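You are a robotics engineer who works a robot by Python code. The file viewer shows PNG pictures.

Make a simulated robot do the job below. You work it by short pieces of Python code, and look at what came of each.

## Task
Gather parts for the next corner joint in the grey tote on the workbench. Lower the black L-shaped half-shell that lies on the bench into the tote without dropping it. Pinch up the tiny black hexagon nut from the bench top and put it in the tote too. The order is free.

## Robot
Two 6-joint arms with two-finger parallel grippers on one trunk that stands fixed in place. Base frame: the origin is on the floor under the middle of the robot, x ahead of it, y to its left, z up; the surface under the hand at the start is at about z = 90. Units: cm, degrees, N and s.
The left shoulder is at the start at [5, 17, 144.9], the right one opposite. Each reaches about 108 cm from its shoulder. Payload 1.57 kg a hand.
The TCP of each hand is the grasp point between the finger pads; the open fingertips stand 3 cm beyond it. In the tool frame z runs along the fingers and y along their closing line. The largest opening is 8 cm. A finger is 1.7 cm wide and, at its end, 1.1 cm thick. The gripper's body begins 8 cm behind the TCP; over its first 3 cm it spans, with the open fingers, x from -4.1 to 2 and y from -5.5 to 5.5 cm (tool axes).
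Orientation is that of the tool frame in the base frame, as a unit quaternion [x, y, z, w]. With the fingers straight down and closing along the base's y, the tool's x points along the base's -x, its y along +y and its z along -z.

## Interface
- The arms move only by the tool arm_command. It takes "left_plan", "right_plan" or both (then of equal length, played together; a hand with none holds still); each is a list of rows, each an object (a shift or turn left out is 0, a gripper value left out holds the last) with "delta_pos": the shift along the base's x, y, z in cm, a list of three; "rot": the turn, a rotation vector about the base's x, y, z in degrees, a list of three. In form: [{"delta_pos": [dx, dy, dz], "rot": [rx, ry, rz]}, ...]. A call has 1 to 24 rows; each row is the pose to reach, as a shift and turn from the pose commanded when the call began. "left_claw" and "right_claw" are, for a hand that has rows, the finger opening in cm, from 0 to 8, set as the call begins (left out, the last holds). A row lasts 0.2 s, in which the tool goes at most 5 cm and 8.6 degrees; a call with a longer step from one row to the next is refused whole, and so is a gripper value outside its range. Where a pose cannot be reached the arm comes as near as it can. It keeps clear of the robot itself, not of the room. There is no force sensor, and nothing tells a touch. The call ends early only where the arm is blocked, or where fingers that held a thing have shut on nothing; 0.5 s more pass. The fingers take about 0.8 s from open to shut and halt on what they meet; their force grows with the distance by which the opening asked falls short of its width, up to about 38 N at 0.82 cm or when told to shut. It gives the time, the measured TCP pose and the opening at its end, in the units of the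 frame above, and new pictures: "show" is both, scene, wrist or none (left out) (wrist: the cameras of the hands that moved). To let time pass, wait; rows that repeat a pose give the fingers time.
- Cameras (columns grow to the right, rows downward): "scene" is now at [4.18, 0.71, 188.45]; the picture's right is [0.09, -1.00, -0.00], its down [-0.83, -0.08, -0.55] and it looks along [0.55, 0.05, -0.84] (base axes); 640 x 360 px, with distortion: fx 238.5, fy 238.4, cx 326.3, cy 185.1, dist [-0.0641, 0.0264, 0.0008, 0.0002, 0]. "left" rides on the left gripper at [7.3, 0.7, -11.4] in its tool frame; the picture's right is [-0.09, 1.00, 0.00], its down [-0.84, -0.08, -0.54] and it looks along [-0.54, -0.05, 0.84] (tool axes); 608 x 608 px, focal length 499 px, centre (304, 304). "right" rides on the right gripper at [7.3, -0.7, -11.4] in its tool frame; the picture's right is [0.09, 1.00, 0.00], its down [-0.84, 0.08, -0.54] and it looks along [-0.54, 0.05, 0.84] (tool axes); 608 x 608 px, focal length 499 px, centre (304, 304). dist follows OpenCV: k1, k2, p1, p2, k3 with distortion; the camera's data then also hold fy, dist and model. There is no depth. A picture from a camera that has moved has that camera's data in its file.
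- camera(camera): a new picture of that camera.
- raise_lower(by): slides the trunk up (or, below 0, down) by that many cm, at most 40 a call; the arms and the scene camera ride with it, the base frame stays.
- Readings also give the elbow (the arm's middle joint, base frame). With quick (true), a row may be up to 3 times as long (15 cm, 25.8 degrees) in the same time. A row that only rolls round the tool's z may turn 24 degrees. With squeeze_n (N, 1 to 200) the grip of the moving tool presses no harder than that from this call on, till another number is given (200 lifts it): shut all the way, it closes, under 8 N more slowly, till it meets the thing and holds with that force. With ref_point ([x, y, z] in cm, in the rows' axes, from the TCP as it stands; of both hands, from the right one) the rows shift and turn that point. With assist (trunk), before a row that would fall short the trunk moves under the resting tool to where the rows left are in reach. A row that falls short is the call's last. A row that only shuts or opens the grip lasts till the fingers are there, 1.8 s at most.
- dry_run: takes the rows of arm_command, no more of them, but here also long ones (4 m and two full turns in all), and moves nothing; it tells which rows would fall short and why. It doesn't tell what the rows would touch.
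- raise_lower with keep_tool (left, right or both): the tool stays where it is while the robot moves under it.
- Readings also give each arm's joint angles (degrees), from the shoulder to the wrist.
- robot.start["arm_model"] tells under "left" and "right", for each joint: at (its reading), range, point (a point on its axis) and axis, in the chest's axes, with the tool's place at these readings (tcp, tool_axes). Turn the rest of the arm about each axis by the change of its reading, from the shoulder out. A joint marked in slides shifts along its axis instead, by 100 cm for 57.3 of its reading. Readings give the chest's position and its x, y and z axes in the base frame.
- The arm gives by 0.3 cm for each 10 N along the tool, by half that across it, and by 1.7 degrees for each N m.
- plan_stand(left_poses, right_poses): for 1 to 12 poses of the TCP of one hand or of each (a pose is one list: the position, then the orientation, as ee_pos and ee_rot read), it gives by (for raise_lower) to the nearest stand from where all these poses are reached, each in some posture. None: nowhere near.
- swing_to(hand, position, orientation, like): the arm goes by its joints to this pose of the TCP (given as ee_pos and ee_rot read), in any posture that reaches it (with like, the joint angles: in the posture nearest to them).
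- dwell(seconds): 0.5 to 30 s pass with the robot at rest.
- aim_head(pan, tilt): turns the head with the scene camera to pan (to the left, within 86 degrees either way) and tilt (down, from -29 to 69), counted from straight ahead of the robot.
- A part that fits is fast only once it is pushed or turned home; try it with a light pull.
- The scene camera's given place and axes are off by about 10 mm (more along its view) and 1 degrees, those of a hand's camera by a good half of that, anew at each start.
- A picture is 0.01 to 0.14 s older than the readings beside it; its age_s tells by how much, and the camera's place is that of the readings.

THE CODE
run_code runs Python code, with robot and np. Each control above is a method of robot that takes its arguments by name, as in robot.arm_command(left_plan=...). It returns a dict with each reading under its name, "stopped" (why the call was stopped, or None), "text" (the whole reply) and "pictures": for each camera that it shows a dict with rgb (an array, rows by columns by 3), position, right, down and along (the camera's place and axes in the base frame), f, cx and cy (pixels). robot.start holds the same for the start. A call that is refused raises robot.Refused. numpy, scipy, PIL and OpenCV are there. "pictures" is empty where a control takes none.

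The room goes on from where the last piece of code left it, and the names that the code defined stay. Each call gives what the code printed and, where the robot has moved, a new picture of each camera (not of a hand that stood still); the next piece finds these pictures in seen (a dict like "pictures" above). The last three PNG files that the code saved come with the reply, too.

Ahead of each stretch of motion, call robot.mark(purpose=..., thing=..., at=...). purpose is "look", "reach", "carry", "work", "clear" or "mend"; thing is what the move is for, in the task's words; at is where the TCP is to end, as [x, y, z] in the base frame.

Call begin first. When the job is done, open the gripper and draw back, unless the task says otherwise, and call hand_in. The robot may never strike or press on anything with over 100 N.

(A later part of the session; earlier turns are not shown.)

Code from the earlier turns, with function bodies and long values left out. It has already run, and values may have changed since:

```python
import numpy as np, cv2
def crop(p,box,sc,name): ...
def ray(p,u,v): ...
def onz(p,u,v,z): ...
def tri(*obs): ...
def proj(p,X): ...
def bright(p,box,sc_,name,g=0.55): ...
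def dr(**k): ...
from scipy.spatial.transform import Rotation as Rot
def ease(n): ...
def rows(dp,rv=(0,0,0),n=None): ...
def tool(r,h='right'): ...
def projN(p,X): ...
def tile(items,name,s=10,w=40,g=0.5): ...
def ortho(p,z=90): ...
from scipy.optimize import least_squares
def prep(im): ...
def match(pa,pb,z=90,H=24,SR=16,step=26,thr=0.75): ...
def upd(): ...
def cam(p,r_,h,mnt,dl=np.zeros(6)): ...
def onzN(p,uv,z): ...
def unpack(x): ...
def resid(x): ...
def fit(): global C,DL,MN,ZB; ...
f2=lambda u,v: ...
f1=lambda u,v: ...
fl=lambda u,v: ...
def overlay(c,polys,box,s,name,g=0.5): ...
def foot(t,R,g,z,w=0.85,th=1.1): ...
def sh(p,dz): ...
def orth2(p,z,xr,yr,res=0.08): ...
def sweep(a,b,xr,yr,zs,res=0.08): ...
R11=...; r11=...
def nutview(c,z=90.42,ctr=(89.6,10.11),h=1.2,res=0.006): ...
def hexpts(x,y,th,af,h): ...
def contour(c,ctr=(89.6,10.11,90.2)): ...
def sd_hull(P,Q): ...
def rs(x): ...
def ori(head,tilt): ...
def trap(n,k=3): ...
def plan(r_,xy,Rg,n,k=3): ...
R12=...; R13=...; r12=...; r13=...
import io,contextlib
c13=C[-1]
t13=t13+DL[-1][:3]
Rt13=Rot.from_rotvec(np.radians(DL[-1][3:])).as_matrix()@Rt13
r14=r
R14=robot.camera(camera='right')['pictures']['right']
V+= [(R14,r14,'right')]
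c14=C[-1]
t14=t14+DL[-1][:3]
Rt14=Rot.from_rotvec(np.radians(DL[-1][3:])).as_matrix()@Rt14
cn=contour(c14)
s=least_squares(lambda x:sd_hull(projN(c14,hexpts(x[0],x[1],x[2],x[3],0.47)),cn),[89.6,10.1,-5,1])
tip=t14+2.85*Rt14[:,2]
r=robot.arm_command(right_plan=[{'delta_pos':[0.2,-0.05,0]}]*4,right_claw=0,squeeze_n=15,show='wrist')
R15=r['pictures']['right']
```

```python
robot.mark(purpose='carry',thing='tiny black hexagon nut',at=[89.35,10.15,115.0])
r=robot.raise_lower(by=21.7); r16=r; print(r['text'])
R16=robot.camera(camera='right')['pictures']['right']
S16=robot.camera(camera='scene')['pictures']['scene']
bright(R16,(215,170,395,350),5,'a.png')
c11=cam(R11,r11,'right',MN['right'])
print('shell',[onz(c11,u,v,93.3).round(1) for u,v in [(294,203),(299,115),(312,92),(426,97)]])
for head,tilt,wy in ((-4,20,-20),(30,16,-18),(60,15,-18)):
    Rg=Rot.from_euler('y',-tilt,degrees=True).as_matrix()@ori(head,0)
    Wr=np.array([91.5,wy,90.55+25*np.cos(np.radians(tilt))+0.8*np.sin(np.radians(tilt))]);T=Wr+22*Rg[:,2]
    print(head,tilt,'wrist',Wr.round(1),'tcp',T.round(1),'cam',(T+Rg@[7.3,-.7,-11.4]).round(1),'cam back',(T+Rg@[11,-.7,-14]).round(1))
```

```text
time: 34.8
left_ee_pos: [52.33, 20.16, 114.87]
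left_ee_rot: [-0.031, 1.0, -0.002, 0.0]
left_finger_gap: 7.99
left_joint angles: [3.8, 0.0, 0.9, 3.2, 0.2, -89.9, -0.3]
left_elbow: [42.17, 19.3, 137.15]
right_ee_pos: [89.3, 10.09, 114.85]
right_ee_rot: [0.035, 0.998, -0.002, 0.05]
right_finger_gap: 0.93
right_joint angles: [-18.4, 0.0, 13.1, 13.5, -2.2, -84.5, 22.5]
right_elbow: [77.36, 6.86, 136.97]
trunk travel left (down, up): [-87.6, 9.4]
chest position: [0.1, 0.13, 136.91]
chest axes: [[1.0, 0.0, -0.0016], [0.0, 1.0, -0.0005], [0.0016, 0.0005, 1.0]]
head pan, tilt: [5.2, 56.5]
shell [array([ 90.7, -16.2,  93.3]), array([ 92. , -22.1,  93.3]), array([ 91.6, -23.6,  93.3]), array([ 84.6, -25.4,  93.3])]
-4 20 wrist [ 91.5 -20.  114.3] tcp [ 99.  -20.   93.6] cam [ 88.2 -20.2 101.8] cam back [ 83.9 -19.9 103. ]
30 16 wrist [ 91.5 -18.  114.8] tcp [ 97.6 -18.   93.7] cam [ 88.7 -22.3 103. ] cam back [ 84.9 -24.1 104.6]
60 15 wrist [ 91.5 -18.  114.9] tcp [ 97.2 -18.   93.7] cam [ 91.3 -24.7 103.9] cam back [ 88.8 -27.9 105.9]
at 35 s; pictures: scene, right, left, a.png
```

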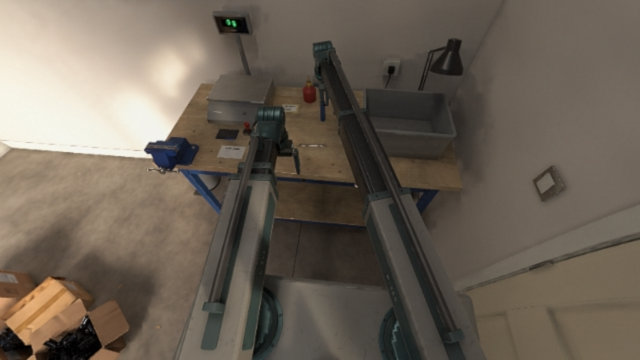

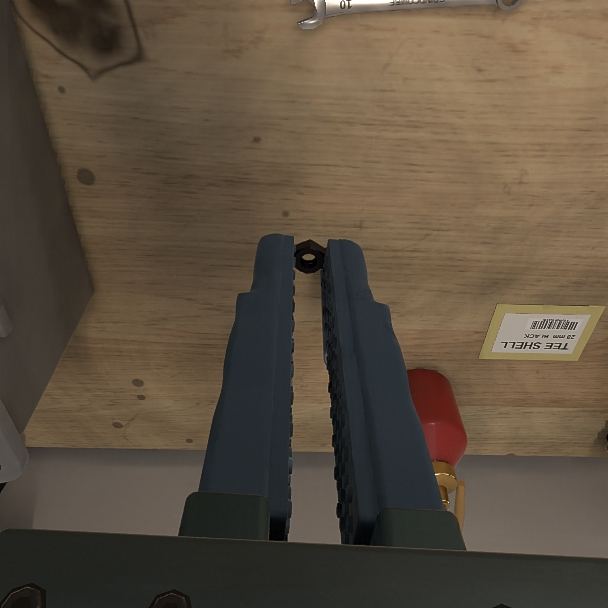

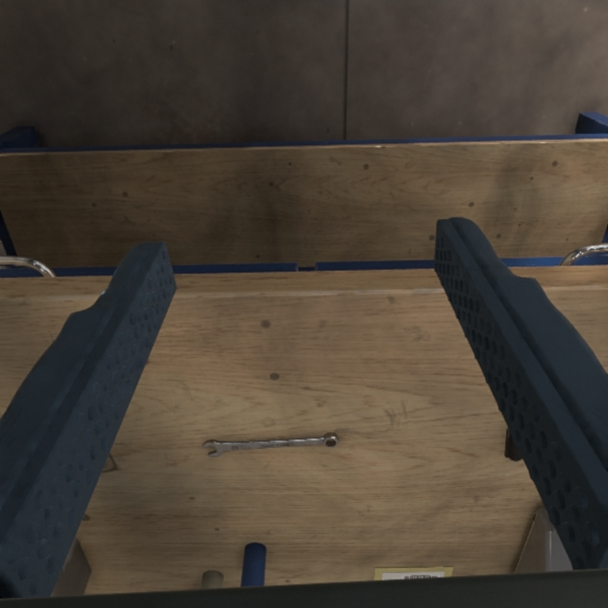

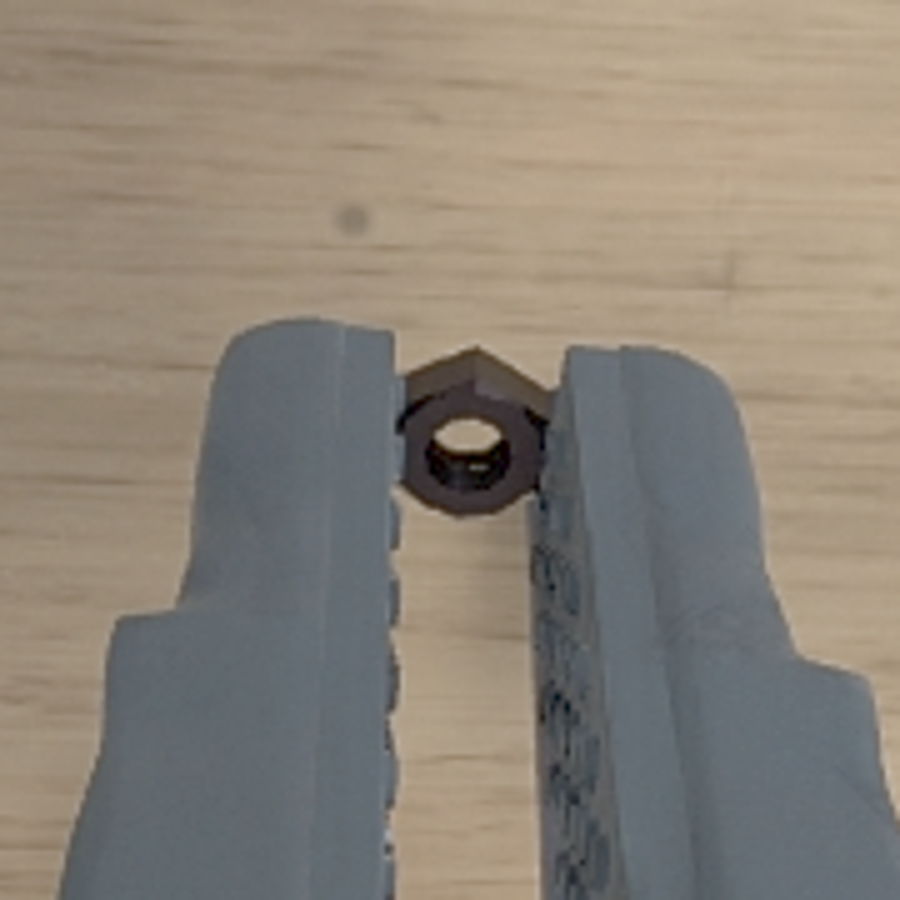

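```python
Rg=ori(45,16);T=np.array([91.5,-22.5,0])+22*Rg[:,2];print(T)
pl=plan(r16,T,Rg,12,4); d_=robot.dry_run(right_plan=pl)['text'];print(d_)
if 'every row' in d_:
    robot.mark(purpose='carry',thing='tiny black hexagon nut',at=[round(T[0],1),round(T[1],1),115.6])
    r=robot.arm_command(right_plan=pl,show='both'); r17=r; R17=r['pictures']['right'];S17=r['pictures']['scene']; print(r['text'])
    c17=cam(R17,r17,'right',MN['right']);t17,Rt17=tool(r17)
    overlay(c17,[(P,(255,0,0)) for P in foot(t17,Rt17,2,93.4,1,1.5)]+[(P,(0,255,0)) for P in foot(t17+3*Rt17[:,2],Rt17,1,90.4)],(0,0,608,608),1.5,'b.png',0.6)
    bright(S17,(350,25,480,165),7,'a.png',0.6)
```

```text
[ 95.78791096 -18.21208904 -21.14775731]
every row is in reach
time: 37.6
left_ee_pos: [52.44, 20.12, 115.01]
left_ee_rot: [-0.031, 1.0, -0.002, 0.0]
left_finger_gap: 7.99
left_joint angles: [3.8, 0.0, 0.9, 3.2, 0.2, -89.9, -0.3]
left_elbow: [41.89, 19.72, 137.21]
right_ee_pos: [95.85, -18.24, 115.76]
right_ee_rot: [-0.377, 0.915, 0.054, 0.132]
right_finger_gap: 0.93
right_joint angles: [3.7, 0.0, 13.1, 13.5, 12.4, -79.0, -49.7]
right_elbow: [81.33, -21.93, 136.95]
right joints allow a turn about the tool's z of: [220.0, -120.0]
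trunk travel left (down, up): [-87.6, 9.4]
chest position: [0.22, -0.04, 137.03]
chest axes: [[1.0, 0.0, -0.0015], [0.0, 1.0, 0.0], [0.0015, 0.0, 1.0]]
head pan, tilt: [5.2, 56.5]
at 38 s; pictures: scene, right, b.png, a.png
```

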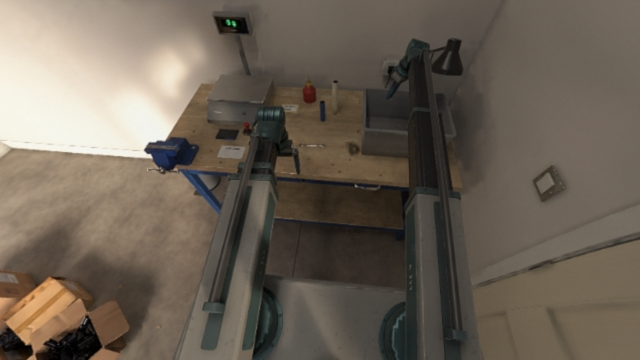

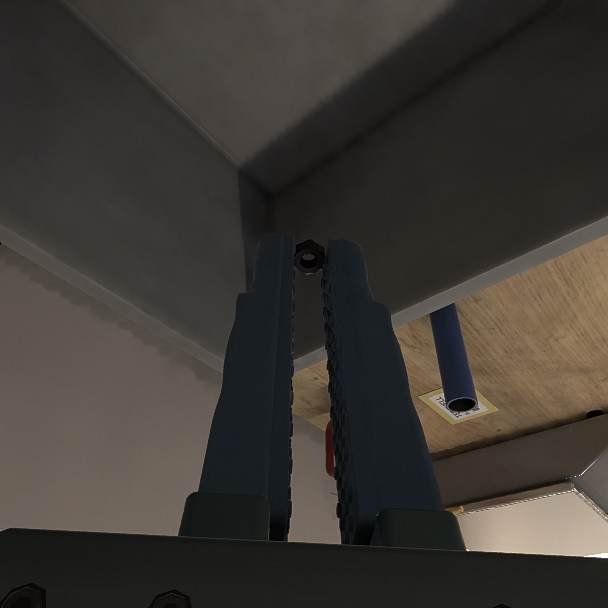

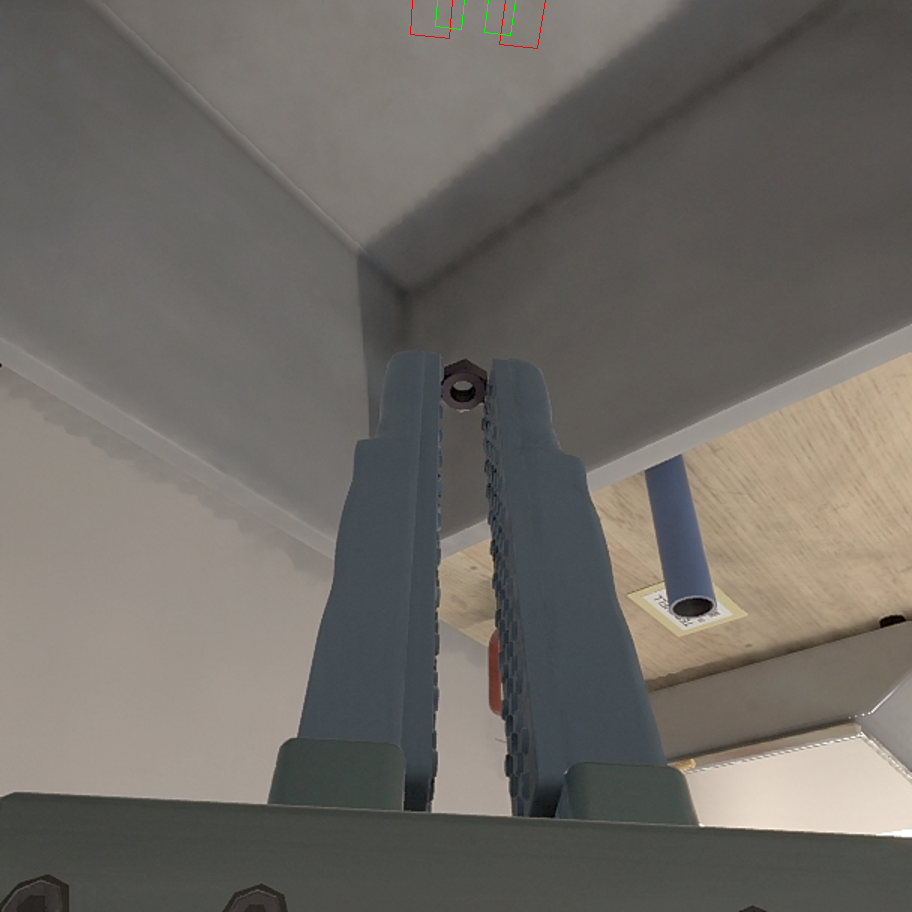

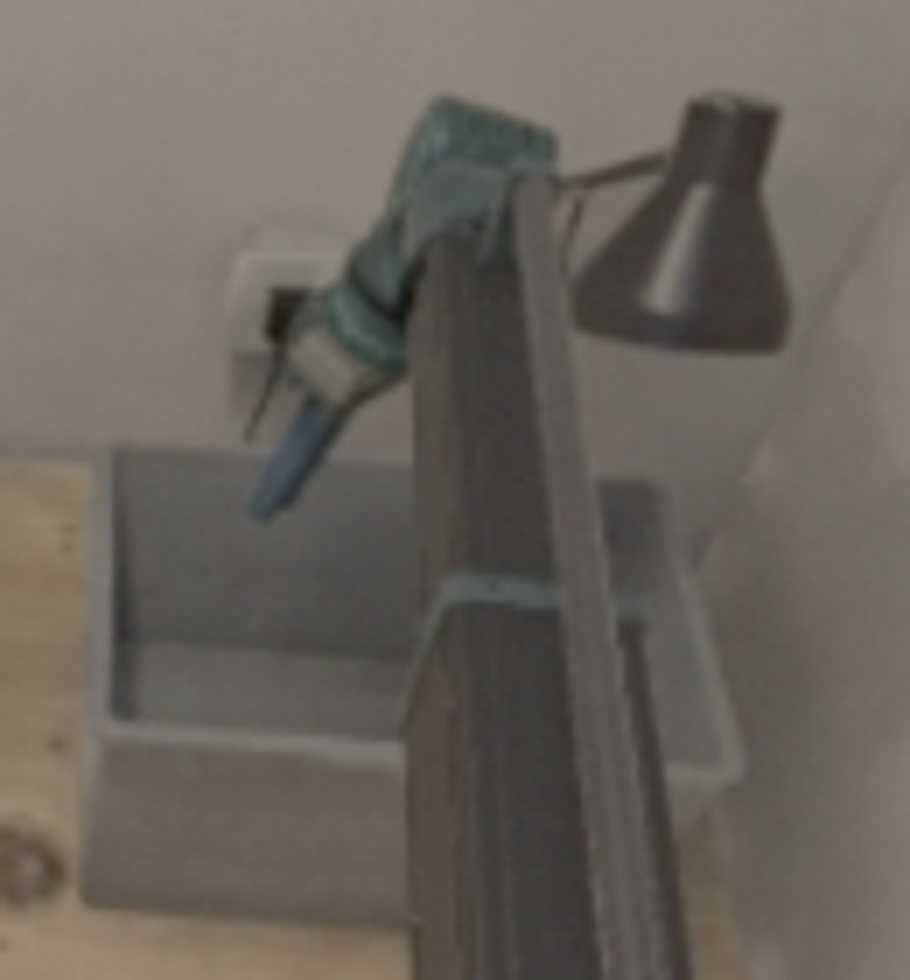

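```python
robot.mark(purpose='carry',thing='tiny black hexagon nut',at=[95.8,-18.2,93.7])
r=robot.raise_lower(by=-22.05); r18=r; print(r['text'])
R18=robot.camera(camera='right')['pictures']['right']
bright(R18,(150,0,550,400),2.3,'a.png',0.55)
```

```text
time: 40.5
left_ee_pos: [52.26, 20.06, 92.87]
left_ee_rot: [-0.031, 1.0, -0.002, 0.0]
left_finger_gap: 7.99
left_joint angles: [3.8, 0.0, 0.9, 3.2, 0.2, -89.9, -0.3]
left_elbow: [41.92, 19.38, 114.96]
right_ee_pos: [95.79, -18.24, 93.78]
right_ee_rot: [-0.377, 0.915, 0.055, 0.13]
right_finger_gap: 0.94
right_joint angles: [3.7, 0.0, 13.1, 13.5, 12.3, -79.3, -49.7]
right_elbow: [80.88, -21.96, 115.12]
trunk travel left (down, up): [-65.5, 31.5]
chest position: [0.25, -0.03, 114.94]
chest axes: [[1.0, 0.0, -0.0016], [0.0, 1.0, 0.0], [0.0016, 0.0, 1.0]]
head pan, tilt: [5.2, 56.5]
at 41 s; pictures: scene, right, left, a.png
```

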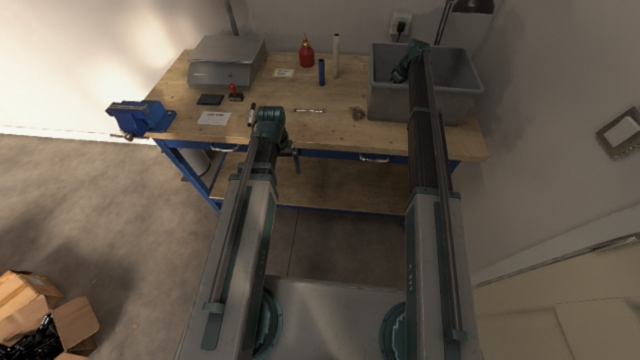

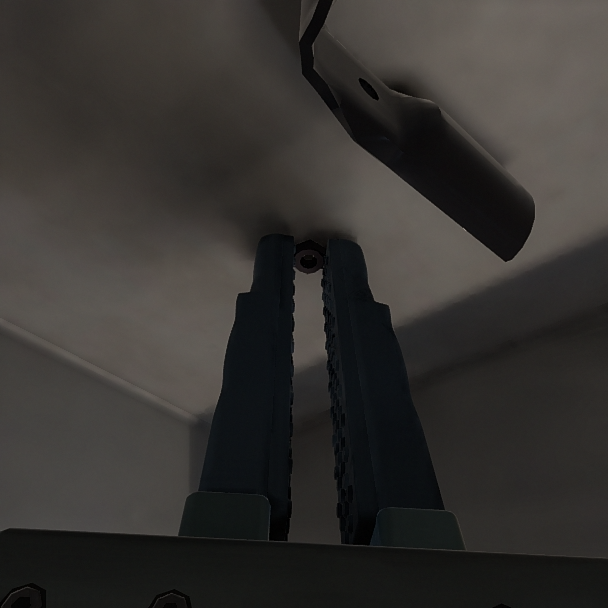

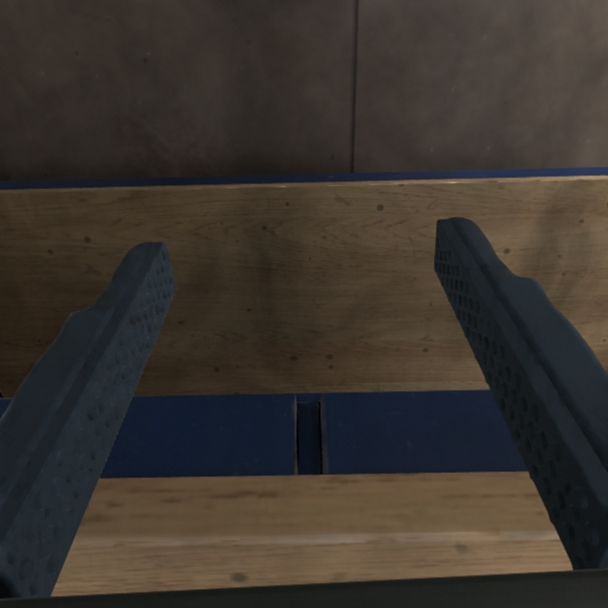

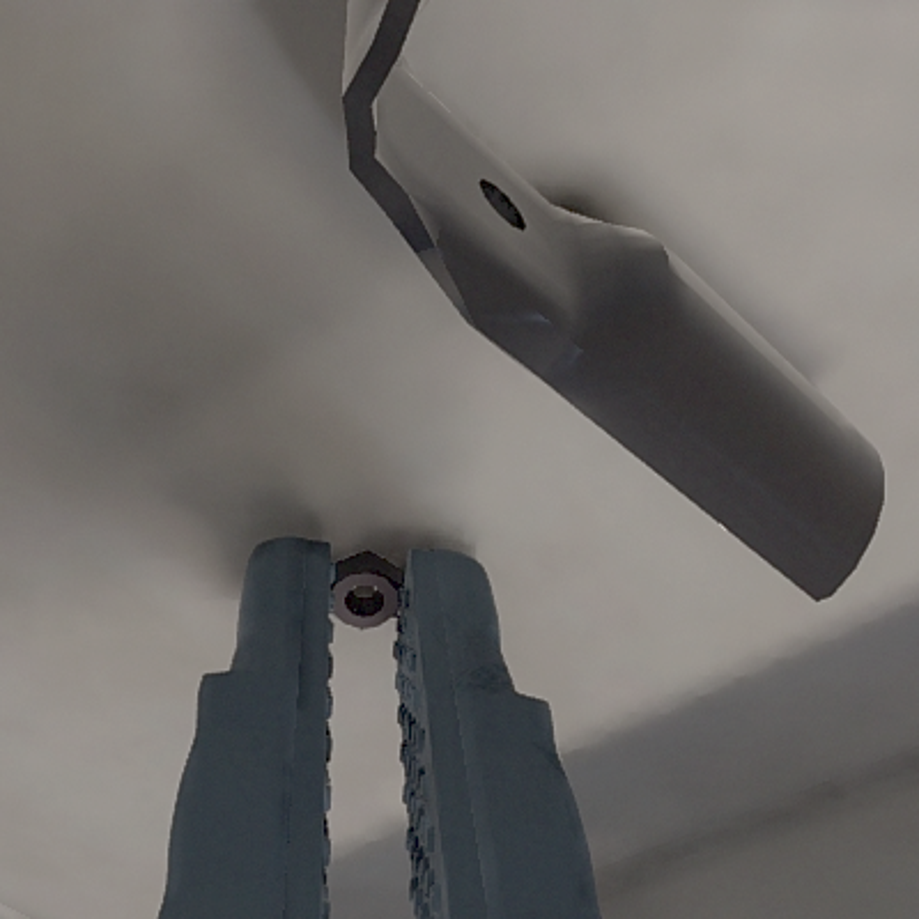

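```python
robot.mark(purpose='clear',thing='tiny black hexagon nut',at=[95.8,-18.2,116.0])
r=robot.arm_command(right_plan=[{'delta_pos':[0,0,0]}],right_claw=3.0,show='wrist'); r19=r; R19=r['pictures']['right']
print(r['right_ee_pos'],r['right_finger_gap'],r['stopped'])
bright(R19,(150,0,550,400),2.3,'a.png',0.55)
if r['right_finger_gap']>2.2:
    r=robot.raise_lower(by=22.3); r20=r; print(r['text'])
    R20=robot.camera(camera='right')['pictures']['right']
    S20=robot.camera(camera='scene')['pictures']['scene']
    bright(R20,(150,0,550,300),2.3,'b.png',0.55)
```

```text
[95.99, -18.04, 93.58] 3.04 None
time: 44.9
left_ee_pos: [52.29, 19.95, 115.35]
left_ee_rot: [-0.031, 1.0, -0.002, 0.0]
left_finger_gap: 7.99
left_joint angles: [3.8, 0.0, 0.9, 3.2, 0.2, -89.9, -0.3]
left_elbow: [42.2, 19.43, 137.17]
right_ee_pos: [95.87, -18.15, 116.06]
right_ee_rot: [-0.377, 0.915, 0.055, 0.129]
right_finger_gap: 3.04
right_joint angles: [3.6, 0.0, 13.2, 13.5, 12.3, -79.4, -49.5]
right_elbow: [81.43, -21.94, 137.28]
trunk travel left (down, up): [-87.8, 9.2]
chest position: [0.32, -0.1, 137.23]
chest axes: [[1.0, 0.0, -0.0017], [0.0, 1.0, 0.0], [0.0017, 0.0, 1.0]]
head pan, tilt: [5.2, 56.5]
at 45 s; pictures: scene, right, left, a.png, b.png
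```

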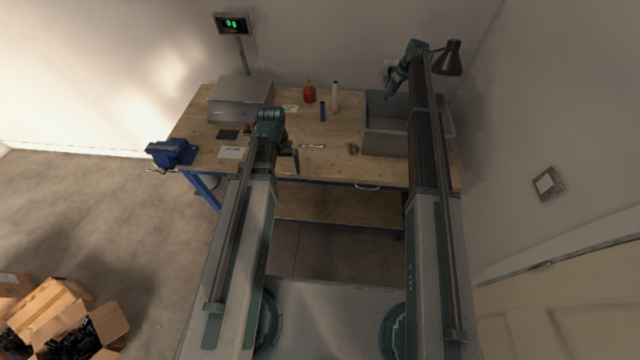

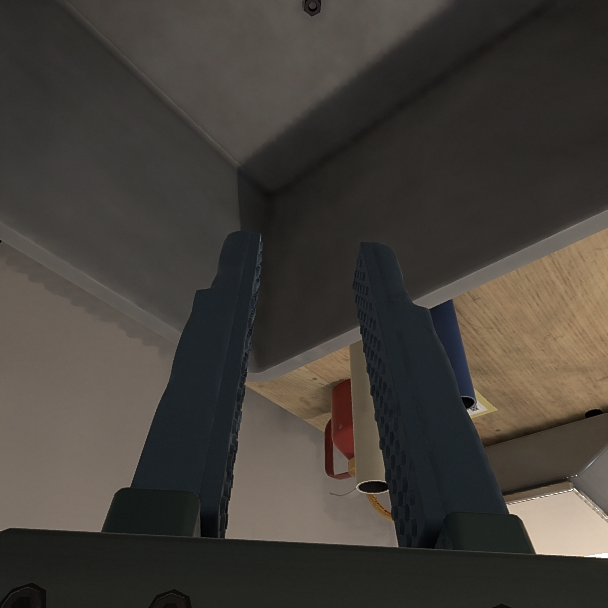

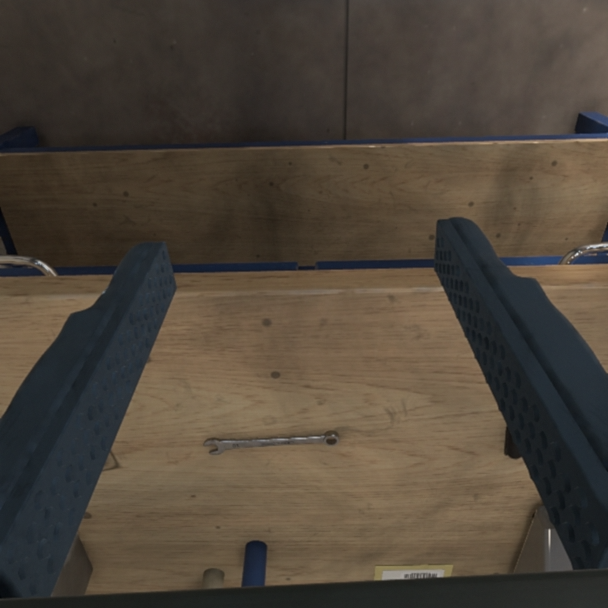

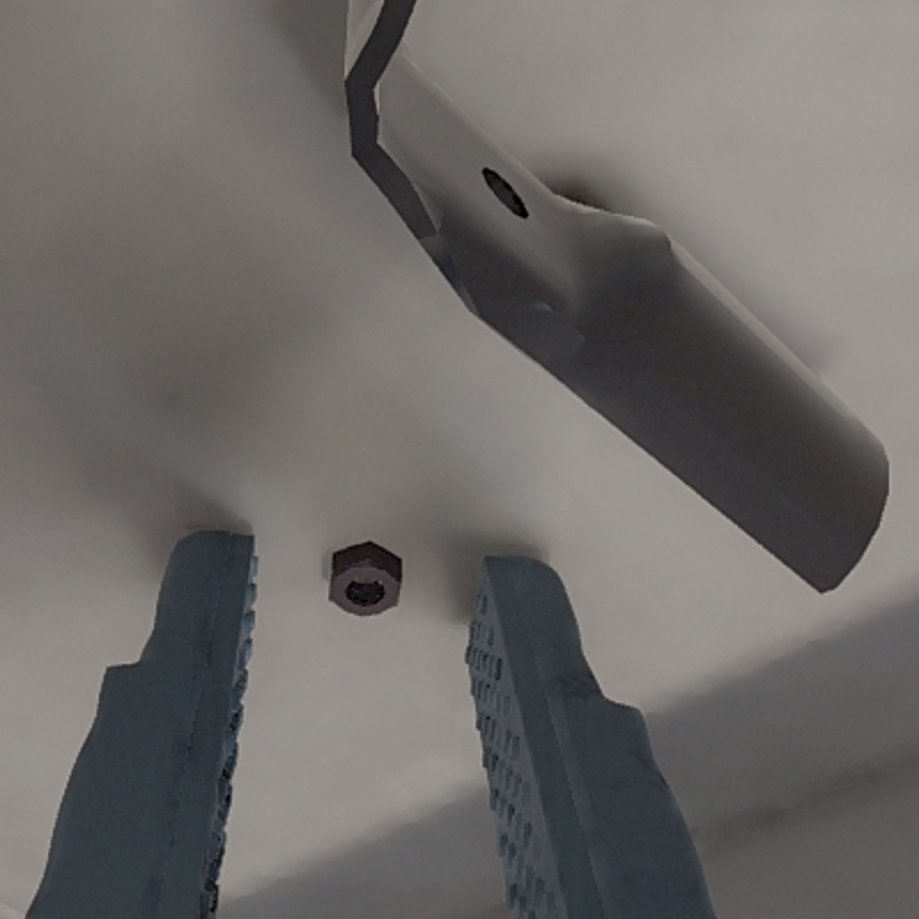

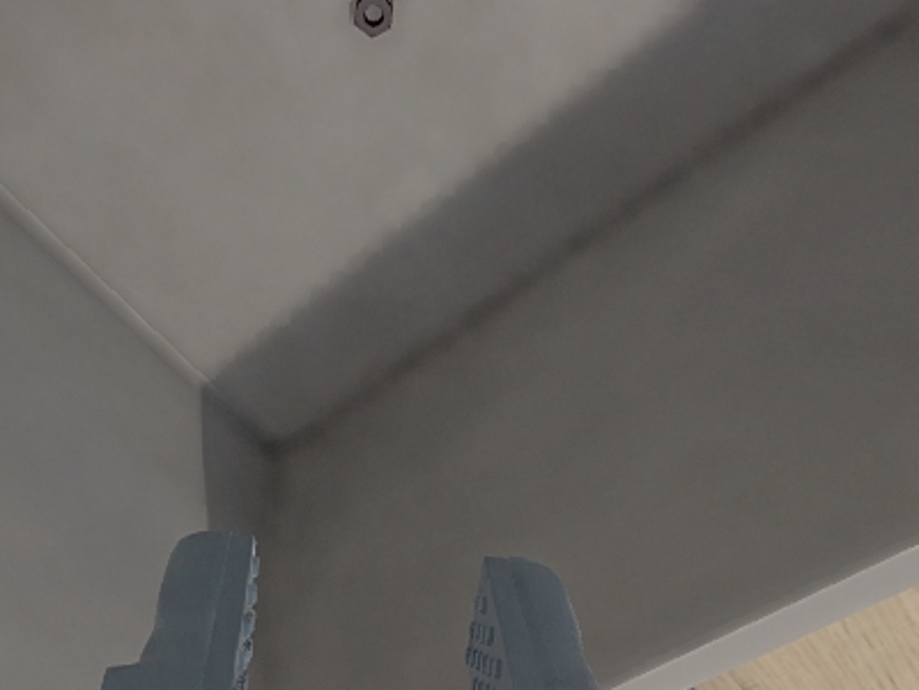

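Request:
hand_in()

```text
Handed in.
```

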